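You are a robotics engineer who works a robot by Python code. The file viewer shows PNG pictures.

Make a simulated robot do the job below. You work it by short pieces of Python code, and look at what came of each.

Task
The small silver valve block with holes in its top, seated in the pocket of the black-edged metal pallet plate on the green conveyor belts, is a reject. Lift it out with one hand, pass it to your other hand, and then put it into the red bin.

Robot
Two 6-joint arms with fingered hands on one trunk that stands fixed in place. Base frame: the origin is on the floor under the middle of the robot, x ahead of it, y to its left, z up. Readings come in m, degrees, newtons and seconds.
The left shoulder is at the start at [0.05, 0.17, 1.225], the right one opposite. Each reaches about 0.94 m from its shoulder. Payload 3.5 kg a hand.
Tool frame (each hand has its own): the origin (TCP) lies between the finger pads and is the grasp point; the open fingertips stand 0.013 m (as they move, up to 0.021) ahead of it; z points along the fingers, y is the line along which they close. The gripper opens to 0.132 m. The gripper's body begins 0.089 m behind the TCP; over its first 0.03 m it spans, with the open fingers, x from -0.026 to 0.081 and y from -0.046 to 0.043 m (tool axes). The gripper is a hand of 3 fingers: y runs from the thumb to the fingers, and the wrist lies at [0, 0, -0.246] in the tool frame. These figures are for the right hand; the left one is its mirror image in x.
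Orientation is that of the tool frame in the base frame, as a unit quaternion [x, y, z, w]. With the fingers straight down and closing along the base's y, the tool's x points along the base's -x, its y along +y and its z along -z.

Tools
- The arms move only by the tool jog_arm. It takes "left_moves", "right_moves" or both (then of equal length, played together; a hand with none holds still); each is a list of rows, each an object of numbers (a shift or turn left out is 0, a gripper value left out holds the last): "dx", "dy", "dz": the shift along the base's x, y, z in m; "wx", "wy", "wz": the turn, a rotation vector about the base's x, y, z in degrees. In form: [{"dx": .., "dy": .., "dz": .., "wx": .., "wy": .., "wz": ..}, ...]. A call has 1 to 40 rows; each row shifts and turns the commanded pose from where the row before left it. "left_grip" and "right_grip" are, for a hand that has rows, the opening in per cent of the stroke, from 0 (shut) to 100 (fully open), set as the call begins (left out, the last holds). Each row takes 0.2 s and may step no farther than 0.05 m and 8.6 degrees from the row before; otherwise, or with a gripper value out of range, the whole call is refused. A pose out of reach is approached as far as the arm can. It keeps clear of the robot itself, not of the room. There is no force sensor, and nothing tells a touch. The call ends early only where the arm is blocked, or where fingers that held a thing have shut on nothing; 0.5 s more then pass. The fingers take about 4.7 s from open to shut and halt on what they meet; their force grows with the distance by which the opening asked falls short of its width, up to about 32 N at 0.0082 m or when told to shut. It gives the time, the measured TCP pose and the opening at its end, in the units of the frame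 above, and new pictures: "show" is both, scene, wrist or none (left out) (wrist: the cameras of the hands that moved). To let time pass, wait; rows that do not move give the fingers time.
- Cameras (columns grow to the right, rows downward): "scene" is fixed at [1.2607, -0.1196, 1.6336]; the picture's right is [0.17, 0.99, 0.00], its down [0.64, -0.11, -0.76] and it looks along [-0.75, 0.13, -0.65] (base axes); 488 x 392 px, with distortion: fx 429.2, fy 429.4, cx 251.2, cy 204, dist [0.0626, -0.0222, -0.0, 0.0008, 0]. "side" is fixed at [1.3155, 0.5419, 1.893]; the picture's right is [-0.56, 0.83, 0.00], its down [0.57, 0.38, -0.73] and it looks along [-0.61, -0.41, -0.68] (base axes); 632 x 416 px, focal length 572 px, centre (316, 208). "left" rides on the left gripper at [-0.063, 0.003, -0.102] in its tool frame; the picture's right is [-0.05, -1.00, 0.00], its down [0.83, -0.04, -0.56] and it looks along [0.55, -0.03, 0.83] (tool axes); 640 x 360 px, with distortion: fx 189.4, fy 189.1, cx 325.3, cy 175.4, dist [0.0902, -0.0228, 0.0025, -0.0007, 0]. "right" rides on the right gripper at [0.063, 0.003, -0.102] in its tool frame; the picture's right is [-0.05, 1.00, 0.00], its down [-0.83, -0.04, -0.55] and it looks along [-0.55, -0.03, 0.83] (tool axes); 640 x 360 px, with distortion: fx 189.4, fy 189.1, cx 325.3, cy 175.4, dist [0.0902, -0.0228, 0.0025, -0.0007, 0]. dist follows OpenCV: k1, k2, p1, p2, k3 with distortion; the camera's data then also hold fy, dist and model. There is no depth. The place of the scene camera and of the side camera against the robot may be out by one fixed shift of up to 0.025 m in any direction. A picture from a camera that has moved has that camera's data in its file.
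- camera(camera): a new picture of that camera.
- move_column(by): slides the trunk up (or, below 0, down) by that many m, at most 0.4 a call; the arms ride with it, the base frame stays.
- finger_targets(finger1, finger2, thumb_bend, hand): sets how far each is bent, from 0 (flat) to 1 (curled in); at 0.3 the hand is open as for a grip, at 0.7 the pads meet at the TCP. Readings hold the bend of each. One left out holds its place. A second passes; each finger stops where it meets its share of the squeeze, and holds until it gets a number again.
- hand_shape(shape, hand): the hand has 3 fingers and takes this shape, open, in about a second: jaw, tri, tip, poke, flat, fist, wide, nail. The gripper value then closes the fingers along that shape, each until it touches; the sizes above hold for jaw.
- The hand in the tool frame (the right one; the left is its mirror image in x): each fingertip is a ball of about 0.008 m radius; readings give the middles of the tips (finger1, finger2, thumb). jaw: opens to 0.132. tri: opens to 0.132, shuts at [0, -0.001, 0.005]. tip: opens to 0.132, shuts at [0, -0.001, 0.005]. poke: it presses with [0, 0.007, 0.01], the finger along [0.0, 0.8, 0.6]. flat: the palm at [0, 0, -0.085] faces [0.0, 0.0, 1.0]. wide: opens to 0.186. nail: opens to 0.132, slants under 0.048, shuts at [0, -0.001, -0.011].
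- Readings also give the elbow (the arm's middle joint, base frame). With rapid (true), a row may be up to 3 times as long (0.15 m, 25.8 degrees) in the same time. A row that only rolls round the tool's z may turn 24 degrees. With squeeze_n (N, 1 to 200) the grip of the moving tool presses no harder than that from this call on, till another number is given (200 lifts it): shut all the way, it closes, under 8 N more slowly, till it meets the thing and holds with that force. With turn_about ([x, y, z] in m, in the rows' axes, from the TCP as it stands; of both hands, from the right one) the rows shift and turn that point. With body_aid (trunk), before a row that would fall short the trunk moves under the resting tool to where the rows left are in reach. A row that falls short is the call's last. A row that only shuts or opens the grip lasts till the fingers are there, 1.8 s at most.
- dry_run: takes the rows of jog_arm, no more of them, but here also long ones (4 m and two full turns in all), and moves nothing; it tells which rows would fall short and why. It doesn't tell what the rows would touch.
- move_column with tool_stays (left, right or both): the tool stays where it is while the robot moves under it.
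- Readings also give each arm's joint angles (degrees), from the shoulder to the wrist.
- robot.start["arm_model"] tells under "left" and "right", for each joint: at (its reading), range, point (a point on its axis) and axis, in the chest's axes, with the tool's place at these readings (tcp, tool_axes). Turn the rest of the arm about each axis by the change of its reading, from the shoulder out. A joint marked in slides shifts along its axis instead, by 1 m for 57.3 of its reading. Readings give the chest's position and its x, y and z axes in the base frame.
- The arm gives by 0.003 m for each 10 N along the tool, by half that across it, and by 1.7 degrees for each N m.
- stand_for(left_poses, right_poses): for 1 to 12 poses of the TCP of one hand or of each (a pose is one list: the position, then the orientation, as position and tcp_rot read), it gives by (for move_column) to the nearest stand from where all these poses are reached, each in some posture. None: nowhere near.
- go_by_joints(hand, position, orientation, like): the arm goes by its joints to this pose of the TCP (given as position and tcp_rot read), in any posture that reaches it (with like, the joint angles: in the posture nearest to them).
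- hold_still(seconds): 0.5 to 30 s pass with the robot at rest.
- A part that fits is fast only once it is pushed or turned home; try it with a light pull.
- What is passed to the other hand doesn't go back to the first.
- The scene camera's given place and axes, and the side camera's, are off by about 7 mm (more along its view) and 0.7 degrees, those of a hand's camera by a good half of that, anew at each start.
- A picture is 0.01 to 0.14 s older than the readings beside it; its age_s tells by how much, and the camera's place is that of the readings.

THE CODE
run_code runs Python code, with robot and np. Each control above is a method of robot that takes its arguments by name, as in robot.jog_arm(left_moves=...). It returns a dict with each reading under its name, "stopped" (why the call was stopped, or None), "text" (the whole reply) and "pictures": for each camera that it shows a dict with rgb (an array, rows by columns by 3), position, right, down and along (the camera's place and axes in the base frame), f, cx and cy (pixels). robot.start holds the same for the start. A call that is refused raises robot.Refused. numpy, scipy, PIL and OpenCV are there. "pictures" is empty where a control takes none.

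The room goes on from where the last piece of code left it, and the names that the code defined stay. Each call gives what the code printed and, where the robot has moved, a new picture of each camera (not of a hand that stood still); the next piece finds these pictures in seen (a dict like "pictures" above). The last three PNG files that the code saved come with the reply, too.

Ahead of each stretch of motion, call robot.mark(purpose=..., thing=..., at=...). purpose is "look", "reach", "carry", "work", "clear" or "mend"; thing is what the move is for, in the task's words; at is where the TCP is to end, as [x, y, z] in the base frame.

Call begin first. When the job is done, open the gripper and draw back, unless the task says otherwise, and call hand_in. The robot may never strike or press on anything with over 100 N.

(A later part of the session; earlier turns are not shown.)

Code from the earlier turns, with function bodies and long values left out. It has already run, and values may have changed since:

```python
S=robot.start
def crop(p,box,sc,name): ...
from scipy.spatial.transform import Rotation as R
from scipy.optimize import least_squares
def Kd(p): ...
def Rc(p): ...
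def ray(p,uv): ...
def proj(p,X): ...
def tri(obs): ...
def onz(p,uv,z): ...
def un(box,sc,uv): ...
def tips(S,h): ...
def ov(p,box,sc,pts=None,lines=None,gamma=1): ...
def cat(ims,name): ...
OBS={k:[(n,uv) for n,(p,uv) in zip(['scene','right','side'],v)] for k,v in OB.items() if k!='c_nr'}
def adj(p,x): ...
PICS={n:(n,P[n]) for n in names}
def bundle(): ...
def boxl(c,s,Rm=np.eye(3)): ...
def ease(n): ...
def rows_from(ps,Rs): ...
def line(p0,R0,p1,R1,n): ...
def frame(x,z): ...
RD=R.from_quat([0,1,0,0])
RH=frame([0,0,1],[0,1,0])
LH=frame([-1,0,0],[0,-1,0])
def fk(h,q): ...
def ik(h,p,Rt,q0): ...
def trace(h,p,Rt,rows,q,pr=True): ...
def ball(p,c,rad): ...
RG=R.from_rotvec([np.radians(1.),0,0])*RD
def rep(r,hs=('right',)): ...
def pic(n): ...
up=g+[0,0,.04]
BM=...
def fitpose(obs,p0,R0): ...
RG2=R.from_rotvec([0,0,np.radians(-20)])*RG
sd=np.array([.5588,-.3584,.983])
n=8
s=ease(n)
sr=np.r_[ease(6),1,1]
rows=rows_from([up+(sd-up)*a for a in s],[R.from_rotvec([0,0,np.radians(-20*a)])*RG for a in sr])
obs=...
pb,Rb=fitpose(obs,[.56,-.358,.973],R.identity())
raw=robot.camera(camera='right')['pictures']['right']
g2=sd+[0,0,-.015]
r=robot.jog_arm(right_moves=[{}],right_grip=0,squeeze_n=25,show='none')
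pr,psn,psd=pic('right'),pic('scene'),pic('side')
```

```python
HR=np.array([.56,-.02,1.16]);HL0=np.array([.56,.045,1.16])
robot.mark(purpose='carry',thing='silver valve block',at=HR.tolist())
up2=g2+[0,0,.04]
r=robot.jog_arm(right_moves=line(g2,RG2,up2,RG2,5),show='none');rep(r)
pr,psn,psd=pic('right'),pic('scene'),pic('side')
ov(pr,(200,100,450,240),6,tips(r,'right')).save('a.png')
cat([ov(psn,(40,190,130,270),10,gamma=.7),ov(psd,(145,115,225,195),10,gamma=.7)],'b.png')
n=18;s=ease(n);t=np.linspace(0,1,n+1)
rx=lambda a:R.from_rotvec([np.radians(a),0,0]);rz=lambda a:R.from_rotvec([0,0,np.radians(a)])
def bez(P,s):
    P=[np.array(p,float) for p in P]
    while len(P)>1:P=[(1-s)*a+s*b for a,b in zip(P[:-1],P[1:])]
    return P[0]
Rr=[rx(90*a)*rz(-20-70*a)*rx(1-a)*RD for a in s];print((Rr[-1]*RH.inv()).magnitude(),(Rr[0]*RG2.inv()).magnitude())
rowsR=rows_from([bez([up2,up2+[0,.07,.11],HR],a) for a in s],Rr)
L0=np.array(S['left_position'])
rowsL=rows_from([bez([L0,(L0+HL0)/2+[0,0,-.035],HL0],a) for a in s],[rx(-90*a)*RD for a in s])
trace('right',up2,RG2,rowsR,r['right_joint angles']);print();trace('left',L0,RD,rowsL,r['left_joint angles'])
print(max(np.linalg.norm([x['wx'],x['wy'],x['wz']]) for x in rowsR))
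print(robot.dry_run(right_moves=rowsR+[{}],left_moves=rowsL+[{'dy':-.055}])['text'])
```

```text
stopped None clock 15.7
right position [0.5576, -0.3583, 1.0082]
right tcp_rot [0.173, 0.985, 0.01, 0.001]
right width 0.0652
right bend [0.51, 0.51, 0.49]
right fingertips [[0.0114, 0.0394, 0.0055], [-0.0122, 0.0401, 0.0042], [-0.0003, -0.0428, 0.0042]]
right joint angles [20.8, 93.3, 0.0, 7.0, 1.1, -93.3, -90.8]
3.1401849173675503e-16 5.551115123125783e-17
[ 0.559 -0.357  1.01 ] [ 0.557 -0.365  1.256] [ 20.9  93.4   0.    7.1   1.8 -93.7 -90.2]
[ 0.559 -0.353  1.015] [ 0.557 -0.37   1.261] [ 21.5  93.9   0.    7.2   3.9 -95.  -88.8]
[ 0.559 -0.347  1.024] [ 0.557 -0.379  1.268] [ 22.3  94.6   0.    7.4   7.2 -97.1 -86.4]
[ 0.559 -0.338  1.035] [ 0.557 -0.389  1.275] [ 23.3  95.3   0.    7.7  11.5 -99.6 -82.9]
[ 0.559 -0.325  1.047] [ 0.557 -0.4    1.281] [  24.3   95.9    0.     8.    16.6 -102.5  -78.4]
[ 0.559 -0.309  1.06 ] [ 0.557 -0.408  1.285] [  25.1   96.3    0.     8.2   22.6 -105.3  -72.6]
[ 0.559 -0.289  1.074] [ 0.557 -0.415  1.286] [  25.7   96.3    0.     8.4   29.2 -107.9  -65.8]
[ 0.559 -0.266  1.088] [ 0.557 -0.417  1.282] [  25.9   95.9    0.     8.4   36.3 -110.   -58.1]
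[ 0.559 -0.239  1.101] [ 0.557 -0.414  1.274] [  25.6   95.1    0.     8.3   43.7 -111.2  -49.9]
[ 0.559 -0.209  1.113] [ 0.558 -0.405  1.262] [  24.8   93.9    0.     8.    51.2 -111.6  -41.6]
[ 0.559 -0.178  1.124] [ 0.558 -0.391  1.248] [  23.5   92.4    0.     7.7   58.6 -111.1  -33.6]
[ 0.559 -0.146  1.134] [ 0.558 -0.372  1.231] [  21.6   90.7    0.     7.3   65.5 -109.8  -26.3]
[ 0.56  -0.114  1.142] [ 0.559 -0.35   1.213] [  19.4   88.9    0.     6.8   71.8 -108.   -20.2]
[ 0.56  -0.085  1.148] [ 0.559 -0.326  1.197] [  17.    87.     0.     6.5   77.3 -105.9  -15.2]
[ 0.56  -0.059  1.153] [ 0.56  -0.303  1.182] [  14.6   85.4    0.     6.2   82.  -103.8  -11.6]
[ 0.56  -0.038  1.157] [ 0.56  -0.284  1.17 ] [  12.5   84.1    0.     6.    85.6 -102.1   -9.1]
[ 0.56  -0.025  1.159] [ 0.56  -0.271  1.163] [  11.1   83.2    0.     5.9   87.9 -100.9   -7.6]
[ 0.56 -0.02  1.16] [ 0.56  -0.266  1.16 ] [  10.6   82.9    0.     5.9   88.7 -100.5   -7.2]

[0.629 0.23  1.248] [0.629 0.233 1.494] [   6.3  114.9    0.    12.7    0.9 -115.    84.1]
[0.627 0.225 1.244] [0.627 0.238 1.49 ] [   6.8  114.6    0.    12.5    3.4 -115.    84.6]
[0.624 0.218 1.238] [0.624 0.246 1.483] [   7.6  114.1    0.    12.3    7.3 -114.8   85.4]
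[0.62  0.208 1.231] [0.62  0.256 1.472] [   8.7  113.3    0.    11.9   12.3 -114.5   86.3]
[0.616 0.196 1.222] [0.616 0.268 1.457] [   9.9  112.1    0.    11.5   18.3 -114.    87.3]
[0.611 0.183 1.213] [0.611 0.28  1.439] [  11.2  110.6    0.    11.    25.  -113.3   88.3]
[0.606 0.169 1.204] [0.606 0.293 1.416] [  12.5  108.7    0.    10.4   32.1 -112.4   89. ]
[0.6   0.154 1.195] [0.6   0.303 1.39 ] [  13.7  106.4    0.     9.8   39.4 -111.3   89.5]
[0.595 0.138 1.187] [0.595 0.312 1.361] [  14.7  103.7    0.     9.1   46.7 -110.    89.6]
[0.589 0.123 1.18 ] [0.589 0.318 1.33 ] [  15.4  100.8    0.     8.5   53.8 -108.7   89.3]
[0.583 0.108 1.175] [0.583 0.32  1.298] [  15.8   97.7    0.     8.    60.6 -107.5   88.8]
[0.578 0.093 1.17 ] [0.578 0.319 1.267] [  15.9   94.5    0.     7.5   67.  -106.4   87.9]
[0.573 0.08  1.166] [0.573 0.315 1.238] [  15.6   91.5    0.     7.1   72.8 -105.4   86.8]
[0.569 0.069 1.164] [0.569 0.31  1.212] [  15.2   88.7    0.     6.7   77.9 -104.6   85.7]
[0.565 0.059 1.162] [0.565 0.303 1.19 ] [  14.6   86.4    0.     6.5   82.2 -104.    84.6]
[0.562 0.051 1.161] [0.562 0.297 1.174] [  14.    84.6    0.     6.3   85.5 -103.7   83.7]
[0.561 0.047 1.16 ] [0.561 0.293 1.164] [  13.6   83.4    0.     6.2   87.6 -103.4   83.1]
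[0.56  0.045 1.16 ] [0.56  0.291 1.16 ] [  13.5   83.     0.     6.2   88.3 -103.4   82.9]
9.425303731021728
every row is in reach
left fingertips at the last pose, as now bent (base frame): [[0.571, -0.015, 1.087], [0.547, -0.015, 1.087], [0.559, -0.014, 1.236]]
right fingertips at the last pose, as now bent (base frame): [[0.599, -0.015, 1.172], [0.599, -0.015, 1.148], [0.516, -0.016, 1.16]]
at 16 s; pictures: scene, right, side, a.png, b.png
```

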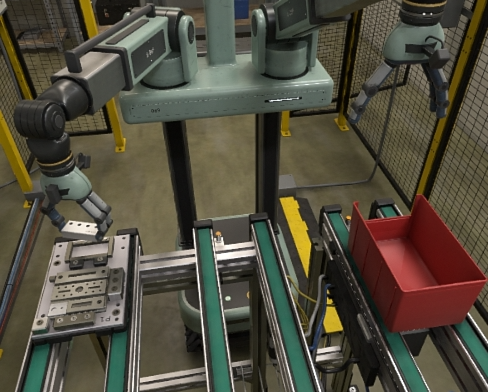

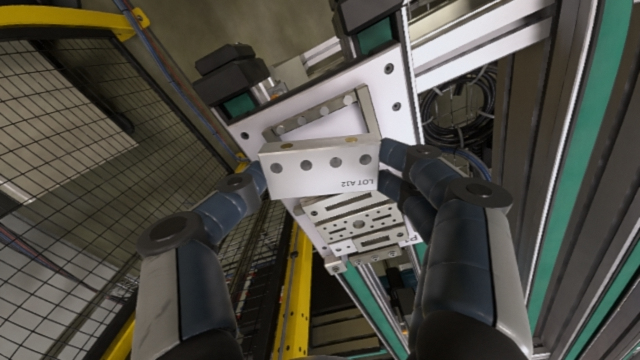

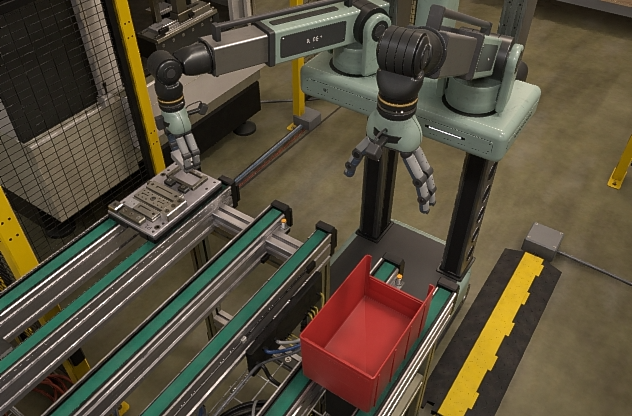

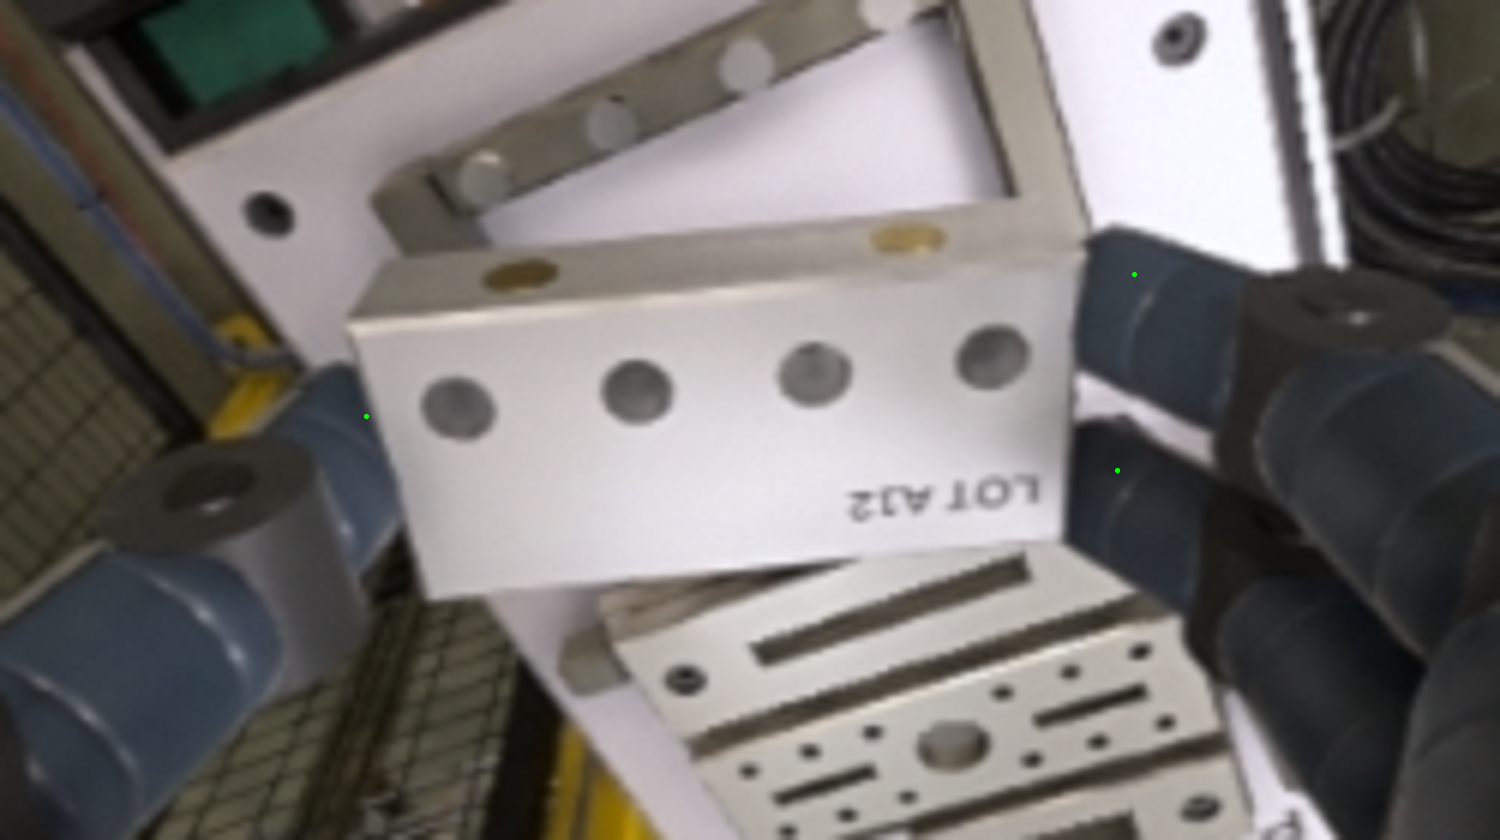

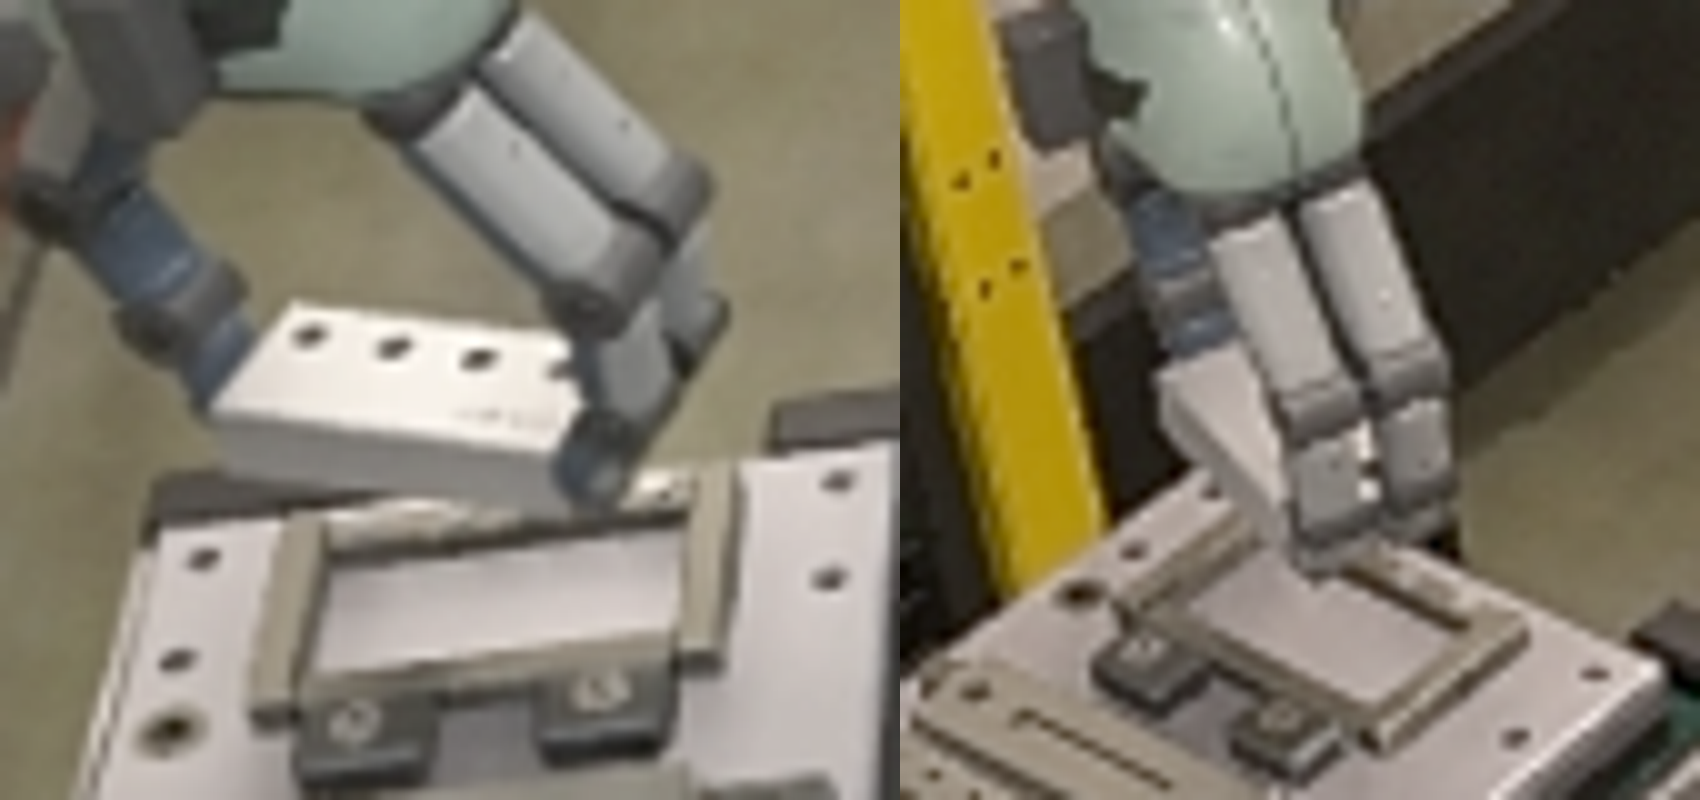

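```python
n=21;s=ease(n)
HL0=np.array([.559,.035,1.16])
Rr=[rx(90*a)*rz(-20-70*a)*rx(1-a)*RD for a in s]
rowsR=rows_from([bez([up2,up2+[0,.09,.10],HR],a) for a in s],Rr)
rowsL=rows_from([bez([L0,(L0+HL0)/2+[0,0,-.035],HL0],a) for a in s],[rx(-90*a)*RD for a in s])
print(max(np.linalg.norm([x['wx'],x['wy'],x['wz']]) for x in rowsR))
d=robot.dry_run(right_moves=rowsR,left_moves=rowsL)['text'];print(d)
assert 'every row is in reach' in d
robot.mark(purpose='carry',thing='silver valve block',at=HR.tolist())
r=robot.jog_arm(right_moves=rowsR,left_moves=rowsL,left_grip=42,show='none');rep(r,('right','left'))
pr,pl,psn,psd=pic('right'),pic('left'),pic('scene'),pic('side')
TT=np.vstack([tips(r,'right'),tips(r,'left')])
ov(pr,(200,70,450,240),6,TT).save('a.png')
ov(pl,(200,50,450,240),6,TT).save('c.png')
cat([ov(psn,(190,80,300,190),8,TT,gamma=.7),ov(psd,(245,120,355,230),8,TT,gamma=.7)],'b.png')
```

```text
8.104264836878365
every row is in reach
left fingertips at the last pose, as now bent (base frame): [[0.57, 0.03, 1.087], [0.546, 0.03, 1.087], [0.558, 0.031, 1.236]]
right fingertips at the last pose, as now bent (base frame): [[0.599, -0.015, 1.172], [0.599, -0.015, 1.148], [0.516, -0.016, 1.16]]
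stopped None clock 21.1
right position [0.56, -0.0199, 1.1627]
right tcp_rot [0.5, 0.499, 0.501, -0.5]
right width 0.0652
right bend [0.51, 0.51, 0.49]
right fingertips [[0.0123, 0.0391, 0.0052], [-0.0122, 0.0401, 0.0042], [-0.0003, -0.0428, 0.0042]]
right joint angles [10.7, 83.0, 0.0, 5.8, 88.8, -100.6, -7.1]
left position [0.5577, 0.035, 1.1618]
left tcp_rot [0.001, 0.707, -0.707, 0.001]
left width 0.0552
left bend [0.53, 0.53, 0.53]
left fingertips [[-0.0119, 0.0356, 0.0048], [0.0124, 0.0359, 0.0051], [0.0003, -0.0371, 0.0038]]
left joint angles [12.3, 83.2, 0.0, 6.0, 88.4, -102.4, 82.9]
at 21 s; pictures: scene, right, left, side, a.png, c.png, b.png
```

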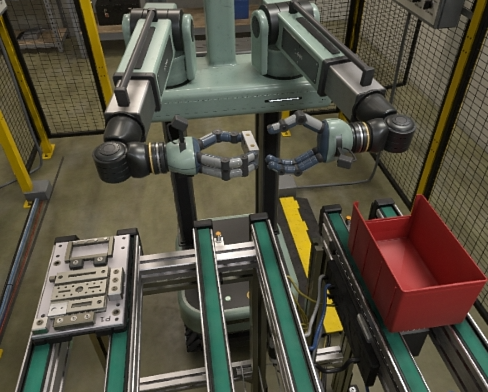

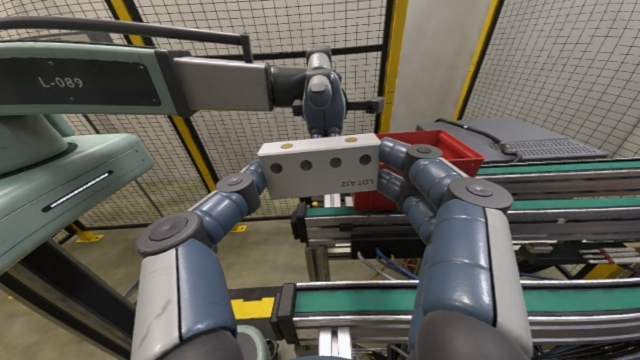

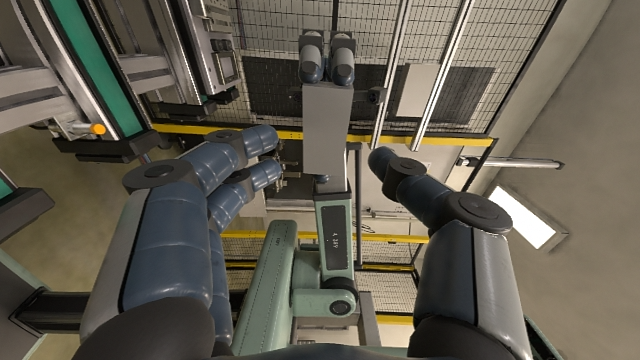

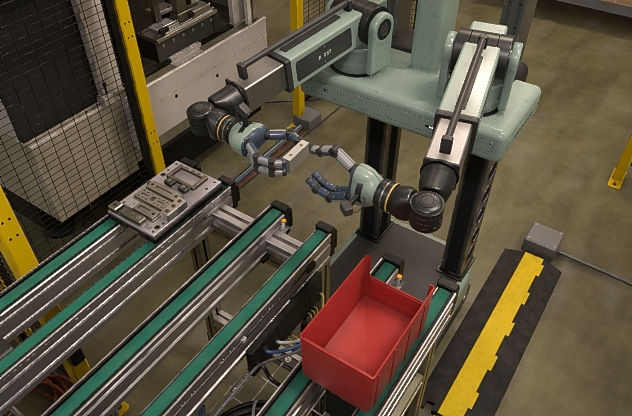

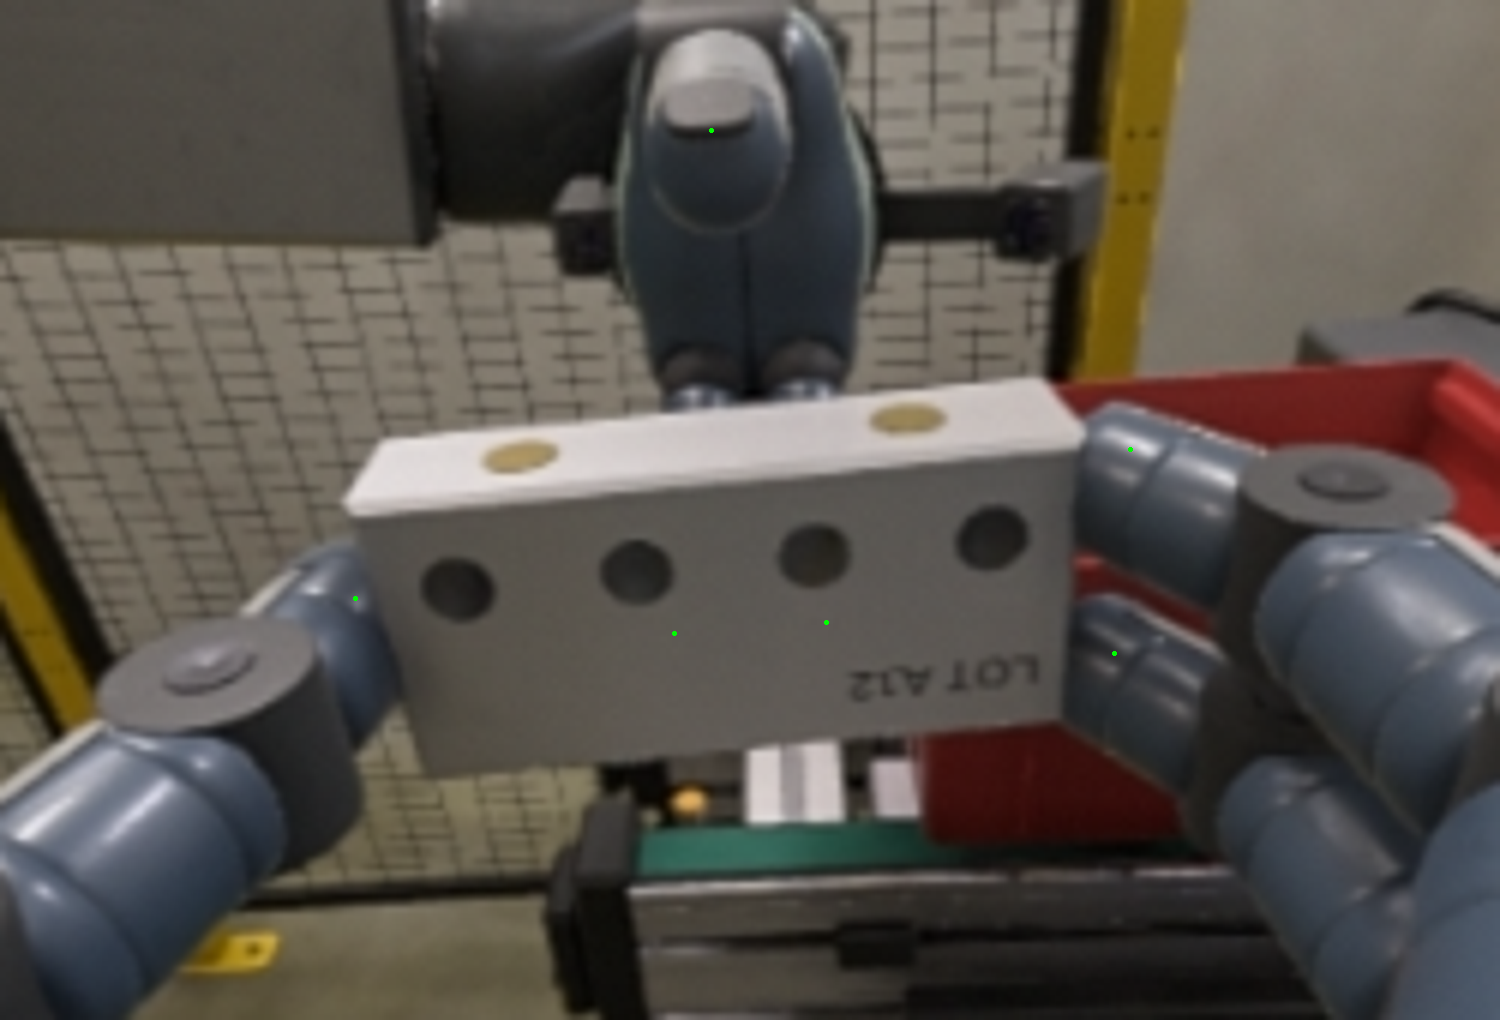

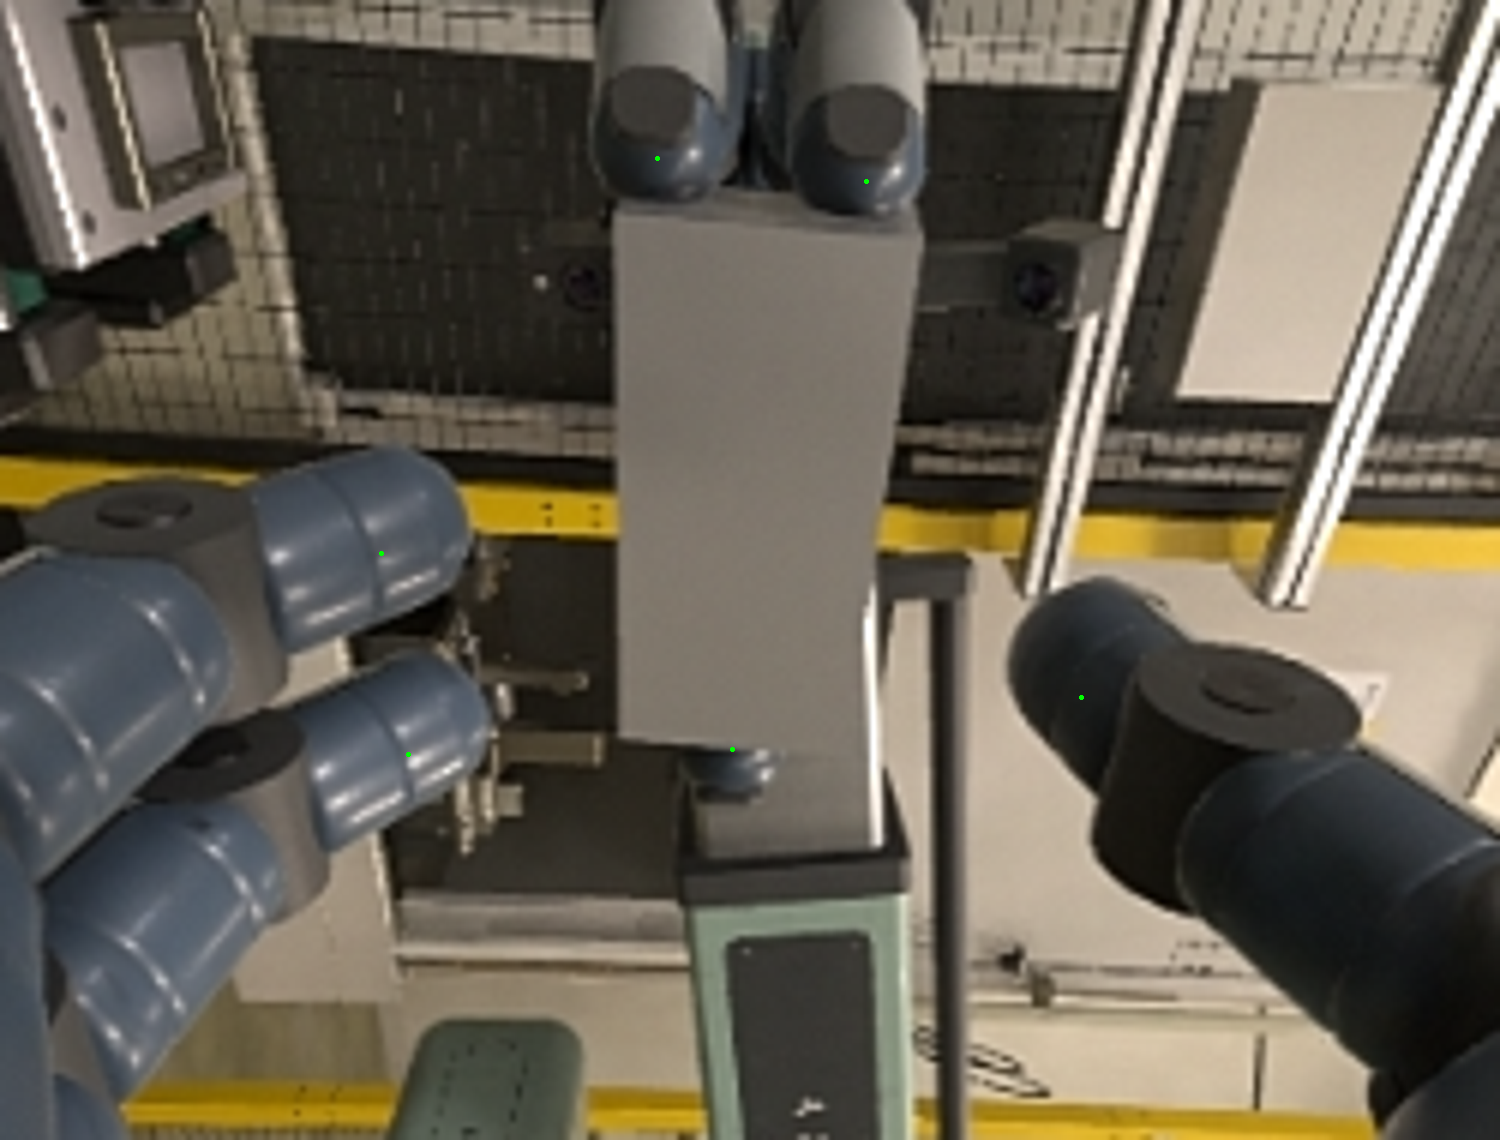

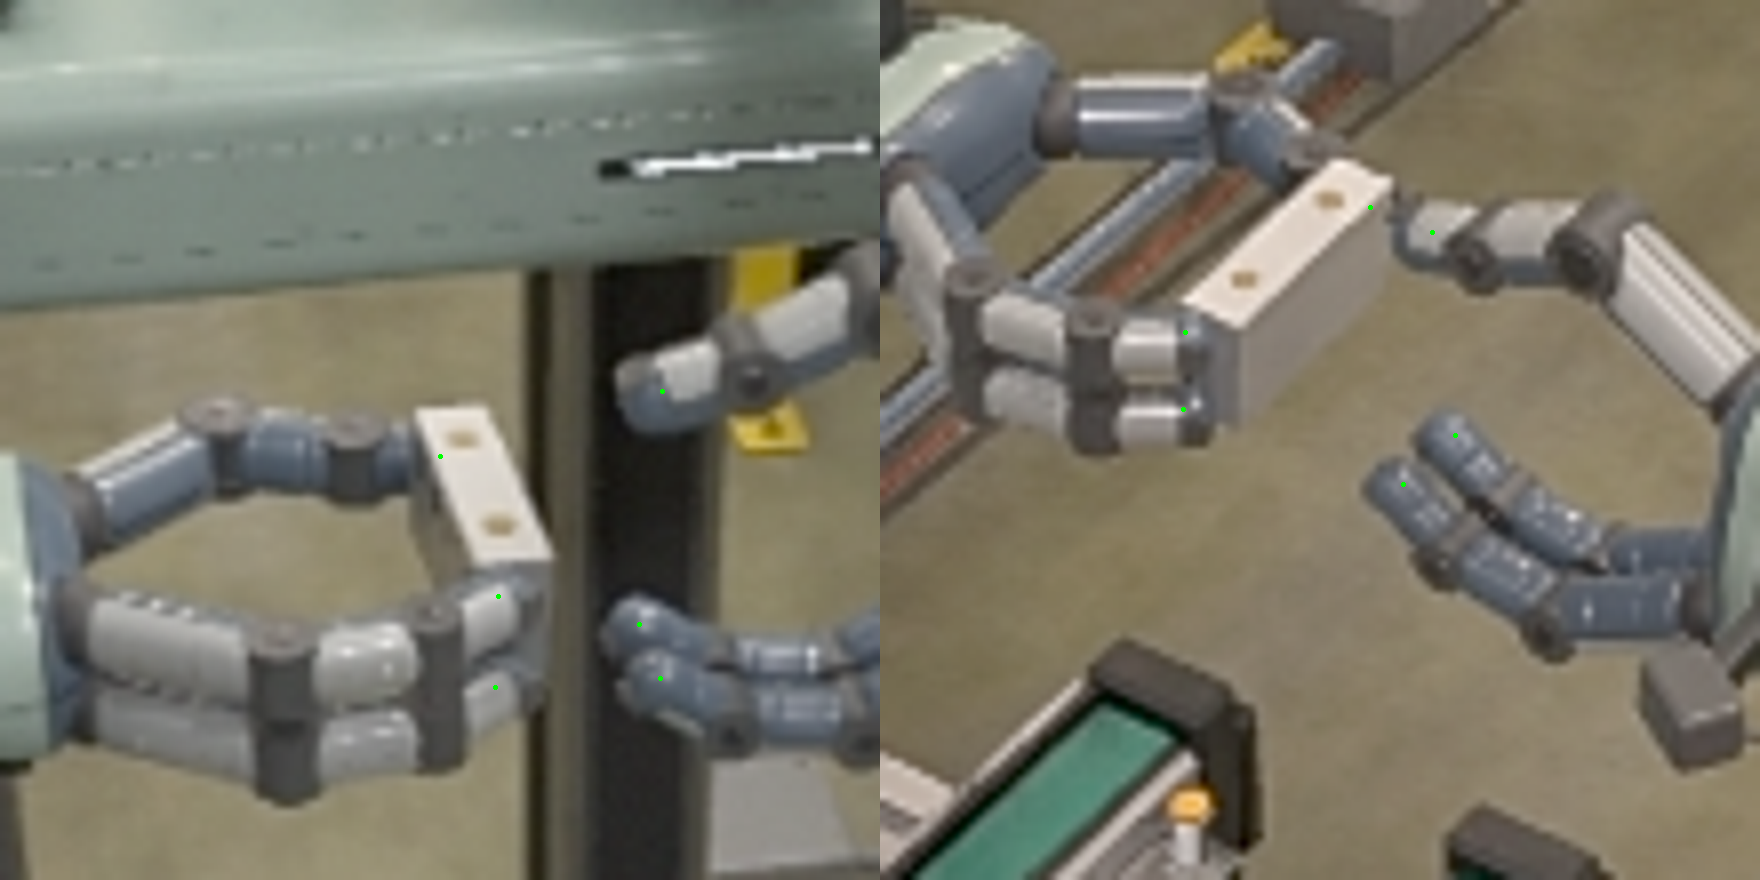

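```python
# block corners: frame as at the start (x width, y length, z up from top face)
def corner(a,b,c,D): return np.array([a*D[0]/2,b*D[1]/2,c*D[2]/2])
ob=[(pr,(-1,-1,1),un((200,70),6,(344,506))),(pr,(-1,1,1),un((200,70),6,(1088,437))),(pr,(1,1,1),un((200,70),6,(1060,720))),(pr,(1,-1,1),un((200,70),6,(426,779))),(pr,(-1,-1,-1),un((200,70),6,(383,440))),(pr,(-1,1,-1),un((200,70),6,(1043,378))),
(pl,(1,1,-1),un((200,50),6,(613,211))),(pl,(-1,1,-1),un((200,50),6,(921,236))),(pl,(-1,-1,-1),un((200,50),6,(860,754))),(pl,(1,-1,-1),un((200,50),6,(620,737))),
(psn,(-1,-1,1),un((190,80),8,(415,409))),(psn,(-1,-1,-1),un((190,80),8,(484,406))),(psn,(-1,1,-1),un((190,80),8,(552,556))),(psn,(-1,1,1),un((190,80),8,(474,562))),
(psd,(-1,-1,1),un((245,120),8,(1340-880,158))),(psd,(-1,-1,-1),un((245,120),8,(1393-880,180))),(psd,(-1,1,-1),un((245,120),8,(1238-880,328))),(psd,(-1,1,1),un((245,120),8,(1183-880,300)))]
Rb0=RH*RD.inv()
def f(x):
    Rb=R.from_rotvec(x[3:6])*Rb0
    return np.concatenate([(proj(p,x[:3]+Rb.apply(corner(*m,x[6:])))[0]-uv)*np.linalg.norm(p['position']-HR)/p['f']*1000 for p,m,uv in ob])
s_=least_squares(f,np.r_[.559,-.015,1.16,0,0,0,.034,.07,.017],x_scale=.01);print(s_.x[:3],np.degrees(s_.x[3:6]),s_.x[6:],s_.fun.round(1))
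print(TT)
print('left thumb seen',*tri([(pr,un((200,70),6,(720,160))),(psn,un((190,80),8,(655,400))),(psd,un((245,120),8,(1425-880,240)))]))
print('left f1 seen',*tri([(pl,un((200,50),6,(390,525))),(psn,un((190,80),8,(660,682))),(psd,un((245,120),8,(1394-880,487)))]))
```

```text
[ 0.5586 -0.0135  1.1624] [-2.8267 -1.2123  2.4438] [0.0339 0.0721 0.0166] [ 0.2 -2.   1.6 -1.9  2.  -0.8  0.2 -1.   0.5 -1.5  1.5 -1.3 -0.6  2.1 -1.5  2.5 -3.4  1.4 -1.   1.1 -0.2  0.7 -0.7  0.2 -1.4  1.3  0.3  1.3 -1.
 -0.2 -0.6 -0.  -0.6 -1.2 -0.8 -0.2]
[[ 0.5991 -0.0148  1.175 ]
 [ 0.6001 -0.0158  1.1505]
 [ 0.5172 -0.0156  1.1624]
 [ 0.5697  0.0302  1.1262]
 [ 0.5454  0.0299  1.1259]
 [ 0.5573  0.0312  1.1989]]
left thumb seen [0.5579 0.0294 1.1964] [0.0006 0.0007 0.0001]
left f1 seen [0.5725 0.0294 1.1272] [0.0001 0.     0.0001]
at 21 s; pictures: none, as the robot has not moved
```

```python
HL=HL0+[0,-.0428,0]
robot.mark(purpose='reach',thing='silver valve block',at=HL.tolist())
r=robot.jog_arm(left_moves=line(HL0,LH,HL,LH,5),left_grip=36,show='none');rep(r,('right','left'))
assert r['stopped'] is None
r=robot.jog_arm(left_moves=[{}],left_grip=0,squeeze_n=25,show='none');rep(r,('right','left'))
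pr,pl,psn,psd=pic('right'),pic('left'),pic('scene'),pic('side')
ov(pr,(200,70,450,240),6).save('a.png')
ov(pl,(200,50,450,240),6).save('c.png')
cat([ov(psn,(190,80,300,190),8,gamma=.7),ov(psd,(245,120,355,230),8,gamma=.7)],'b.png')
```

```text
stopped None clock 22.6
right position [0.56, -0.0199, 1.1627]
right tcp_rot [0.5, 0.499, 0.501, -0.5]
right width 0.0652
right bend [0.51, 0.51, 0.49]
right fingertips [[0.0123, 0.0391, 0.0052], [-0.0122, 0.0401, 0.0042], [-0.0003, -0.0428, 0.0042]]
right joint angles [10.7, 83.0, 0.0, 5.8, 88.8, -100.6, -7.1]
left position [0.5579, -0.0075, 1.1609]
left tcp_rot [-0.001, -0.707, 0.707, -0.001]
left width 0.0474
left bend [0.56, 0.56, 0.56]
left fingertips [[-0.0122, 0.0315, 0.005], [0.0122, 0.0323, 0.0046], [-0.0002, -0.0324, 0.0039]]
left joint angles [7.6, 83.1, 0.0, 5.5, 89.0, -97.7, 82.9]
stopped None clock 24.2
right position [0.56, -0.0196, 1.1626]
right tcp_rot [-0.5, -0.5, -0.5, 0.501]
right width 0.0652
right bend [0.51, 0.51, 0.49]
right fingertips [[0.0123, 0.0391, 0.0052], [-0.0122, 0.0401, 0.0042], [-0.0003, -0.0428, 0.0042]]
right joint angles [10.6, 83.0, 0.0, 5.8, 88.8, -100.5, -7.1]
left position [0.558, -0.0078, 1.1612]
left tcp_rot [0.001, 0.707, -0.707, 0.001]
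left width 0.0302
left bend [0.62, 0.62, 0.61]
left fingertips [[-0.0119, 0.0216, 0.0055], [0.0117, 0.0223, 0.0048], [-0.0003, -0.0226, 0.0028]]
left joint angles [7.6, 83.1, 0.0, 5.5, 89.0, -97.7, 83.0]
at 24 s; pictures: scene, right, left, side, a.png, c.png, b.png
```

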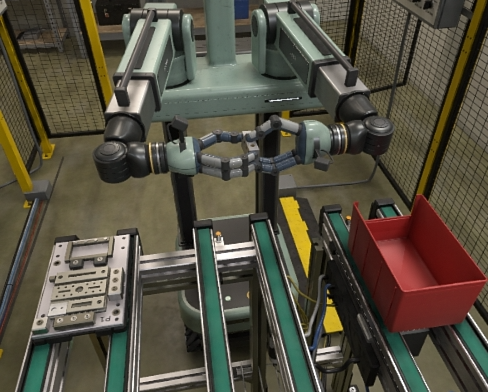

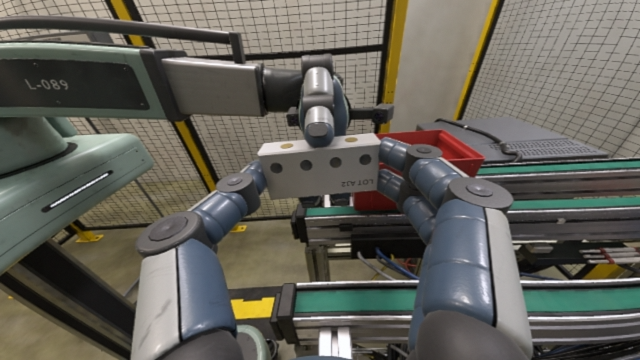

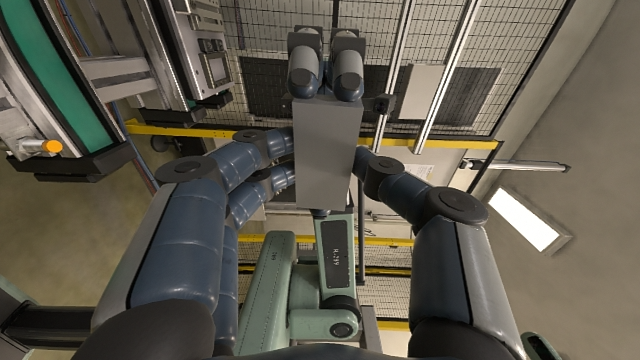

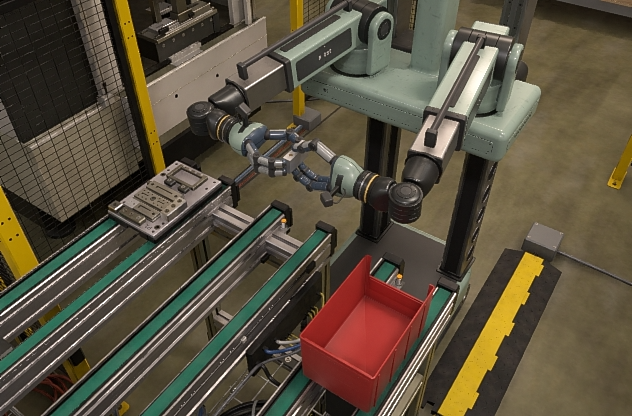

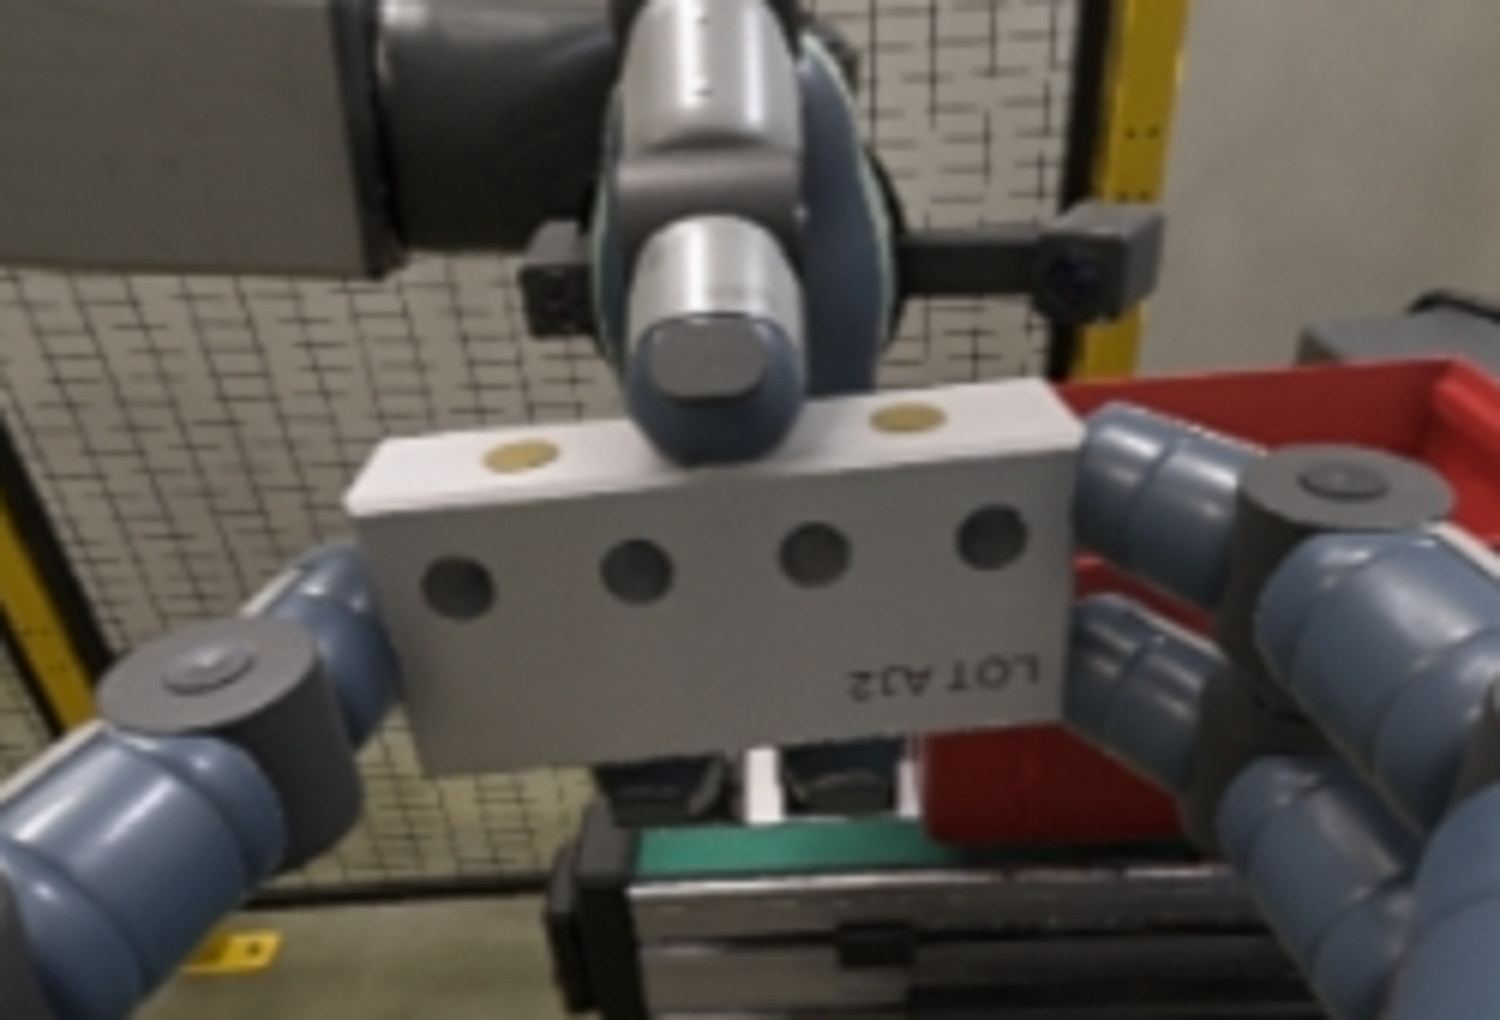

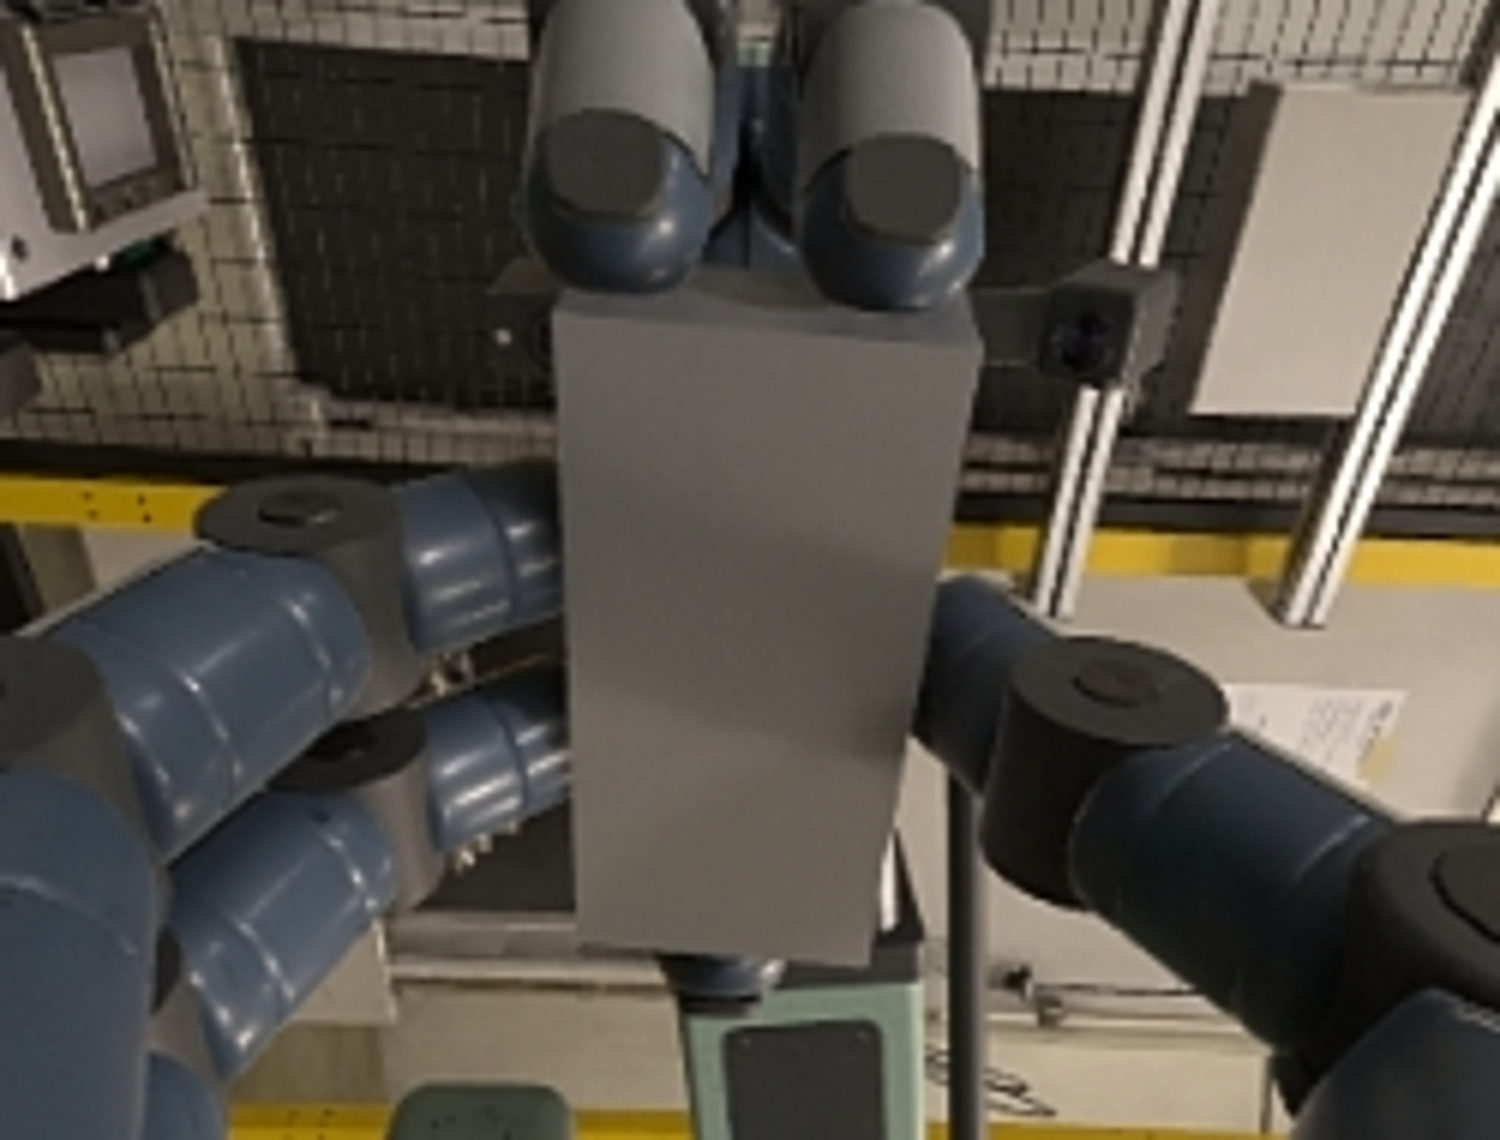

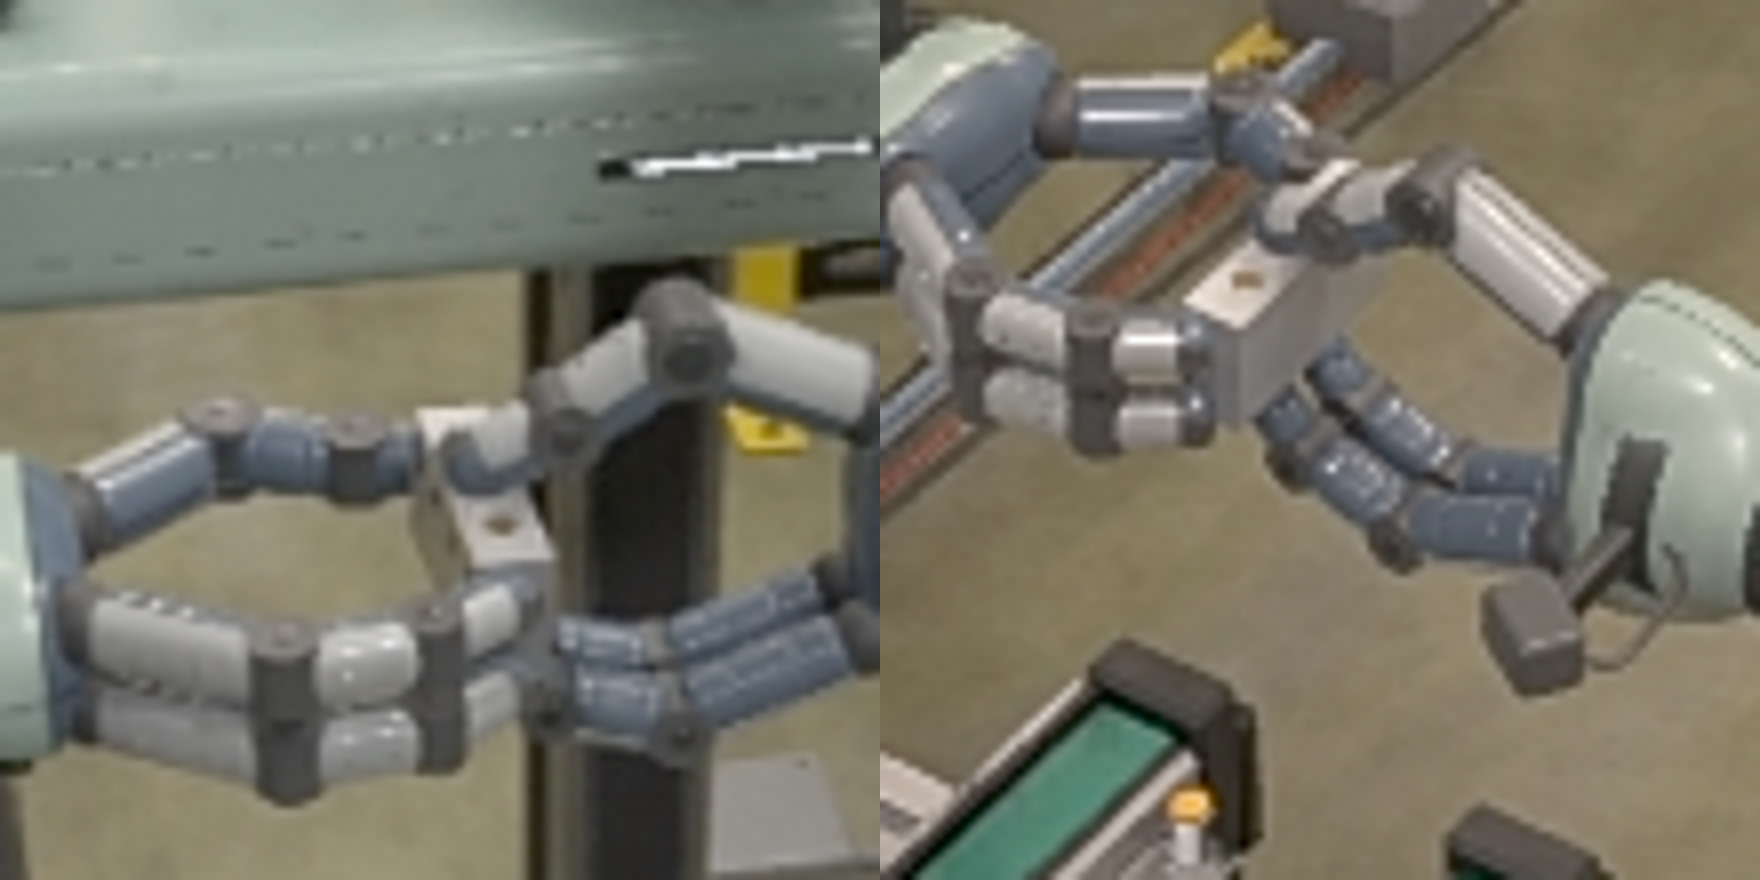

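```python
lp=np.array(r['left_position'])
for nm,a,b,c in(('thumb knuckle',(690,345),(1428,195),(464,207)),('f1 knuckle',(680,738),(1395,548),(185,168))):
    X,e=tri([(psn,un((190,80),8,a)),(psd,un((245,120),8,(b[0]-880,b[1]))),(pl,c)]);print(nm,LH.inv().apply(X-lp),e)
# knuckle place at other openings, from the hand cameras (side face of the joint lies at fixed tool x)
def knuck(p,tcp,Rt,uv,xt):
    o,v=ray(p,uv);o=Rt.inv().apply(o-np.array(tcp));v=Rt.inv().apply(v);return o+v*(xt-o[0])/v[0]
for nm,uv,xt in(('th30',(464,207),-.012),('th55',(480,211),-.012),('th132',(483,212),-.012),('f30',(185,168),-.024),('f55',(157,171),-.024),('f132',(137,174),-.024),('f30 outer',(153,178),-.024),('th30 outer',(490,218),-.012)):
    print(nm,knuck(pl,lp,LH,uv,xt))
HR2=HR+[0,-.08,0]
robot.mark(purpose='clear',thing='silver valve block',at=HR2.tolist())
r=robot.jog_arm(right_moves=[{},{},{}]+line(HR,RH,HR2,RH,7),right_grip=100,show='none');rep(r,('right','left'))
pl=pic('left');ov(pl,(200,50,450,240),6).save('c.png')
```

```text
thumb knuckle [-0.0094 -0.0562 -0.0431] [0.0008 0.0014 0.0009]
f1 knuckle [-0.0215  0.0469 -0.0414] [0.0006 0.0007 0.0004]
th30 [-0.012  -0.0541 -0.0447]
th55 [-0.012  -0.0587 -0.0464]
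th132 [-0.012  -0.0594 -0.0469]
f30 [-0.024   0.0442 -0.0444]
f55 [-0.024   0.0509 -0.0468]
f132 [-0.024   0.055  -0.0487]
f30 outer [-0.024   0.0494 -0.0505]
th30 outer [-0.012  -0.0598 -0.0497]
stopped None clock 27.9
right position [0.5591, -0.099, 1.1607]
right tcp_rot [0.5, 0.499, 0.501, -0.5]
right width 0.1315
right bend [0.3, 0.3, 0.3]
right fingertips [[0.0128, 0.0738, 0.0052], [-0.0123, 0.0735, 0.005], [0.0001, -0.075, 0.0045]]
right joint angles [19.0, 83.3, 0.0, 7.0, 87.8, -108.8, -7.1]
left position [0.5581, -0.0077, 1.161]
left tcp_rot [0.001, 0.707, -0.707, 0.001]
left width 0.0302
left bend [0.62, 0.62, 0.61]
left fingertips [[-0.0119, 0.0216, 0.0055], [0.0117, 0.0223, 0.0048], [-0.0003, -0.0226, 0.0028]]
left joint angles [7.6, 83.1, 0.0, 5.5, 89.0, -97.7, 82.9]
at 28 s; pictures: scene, right, side, c.png
```

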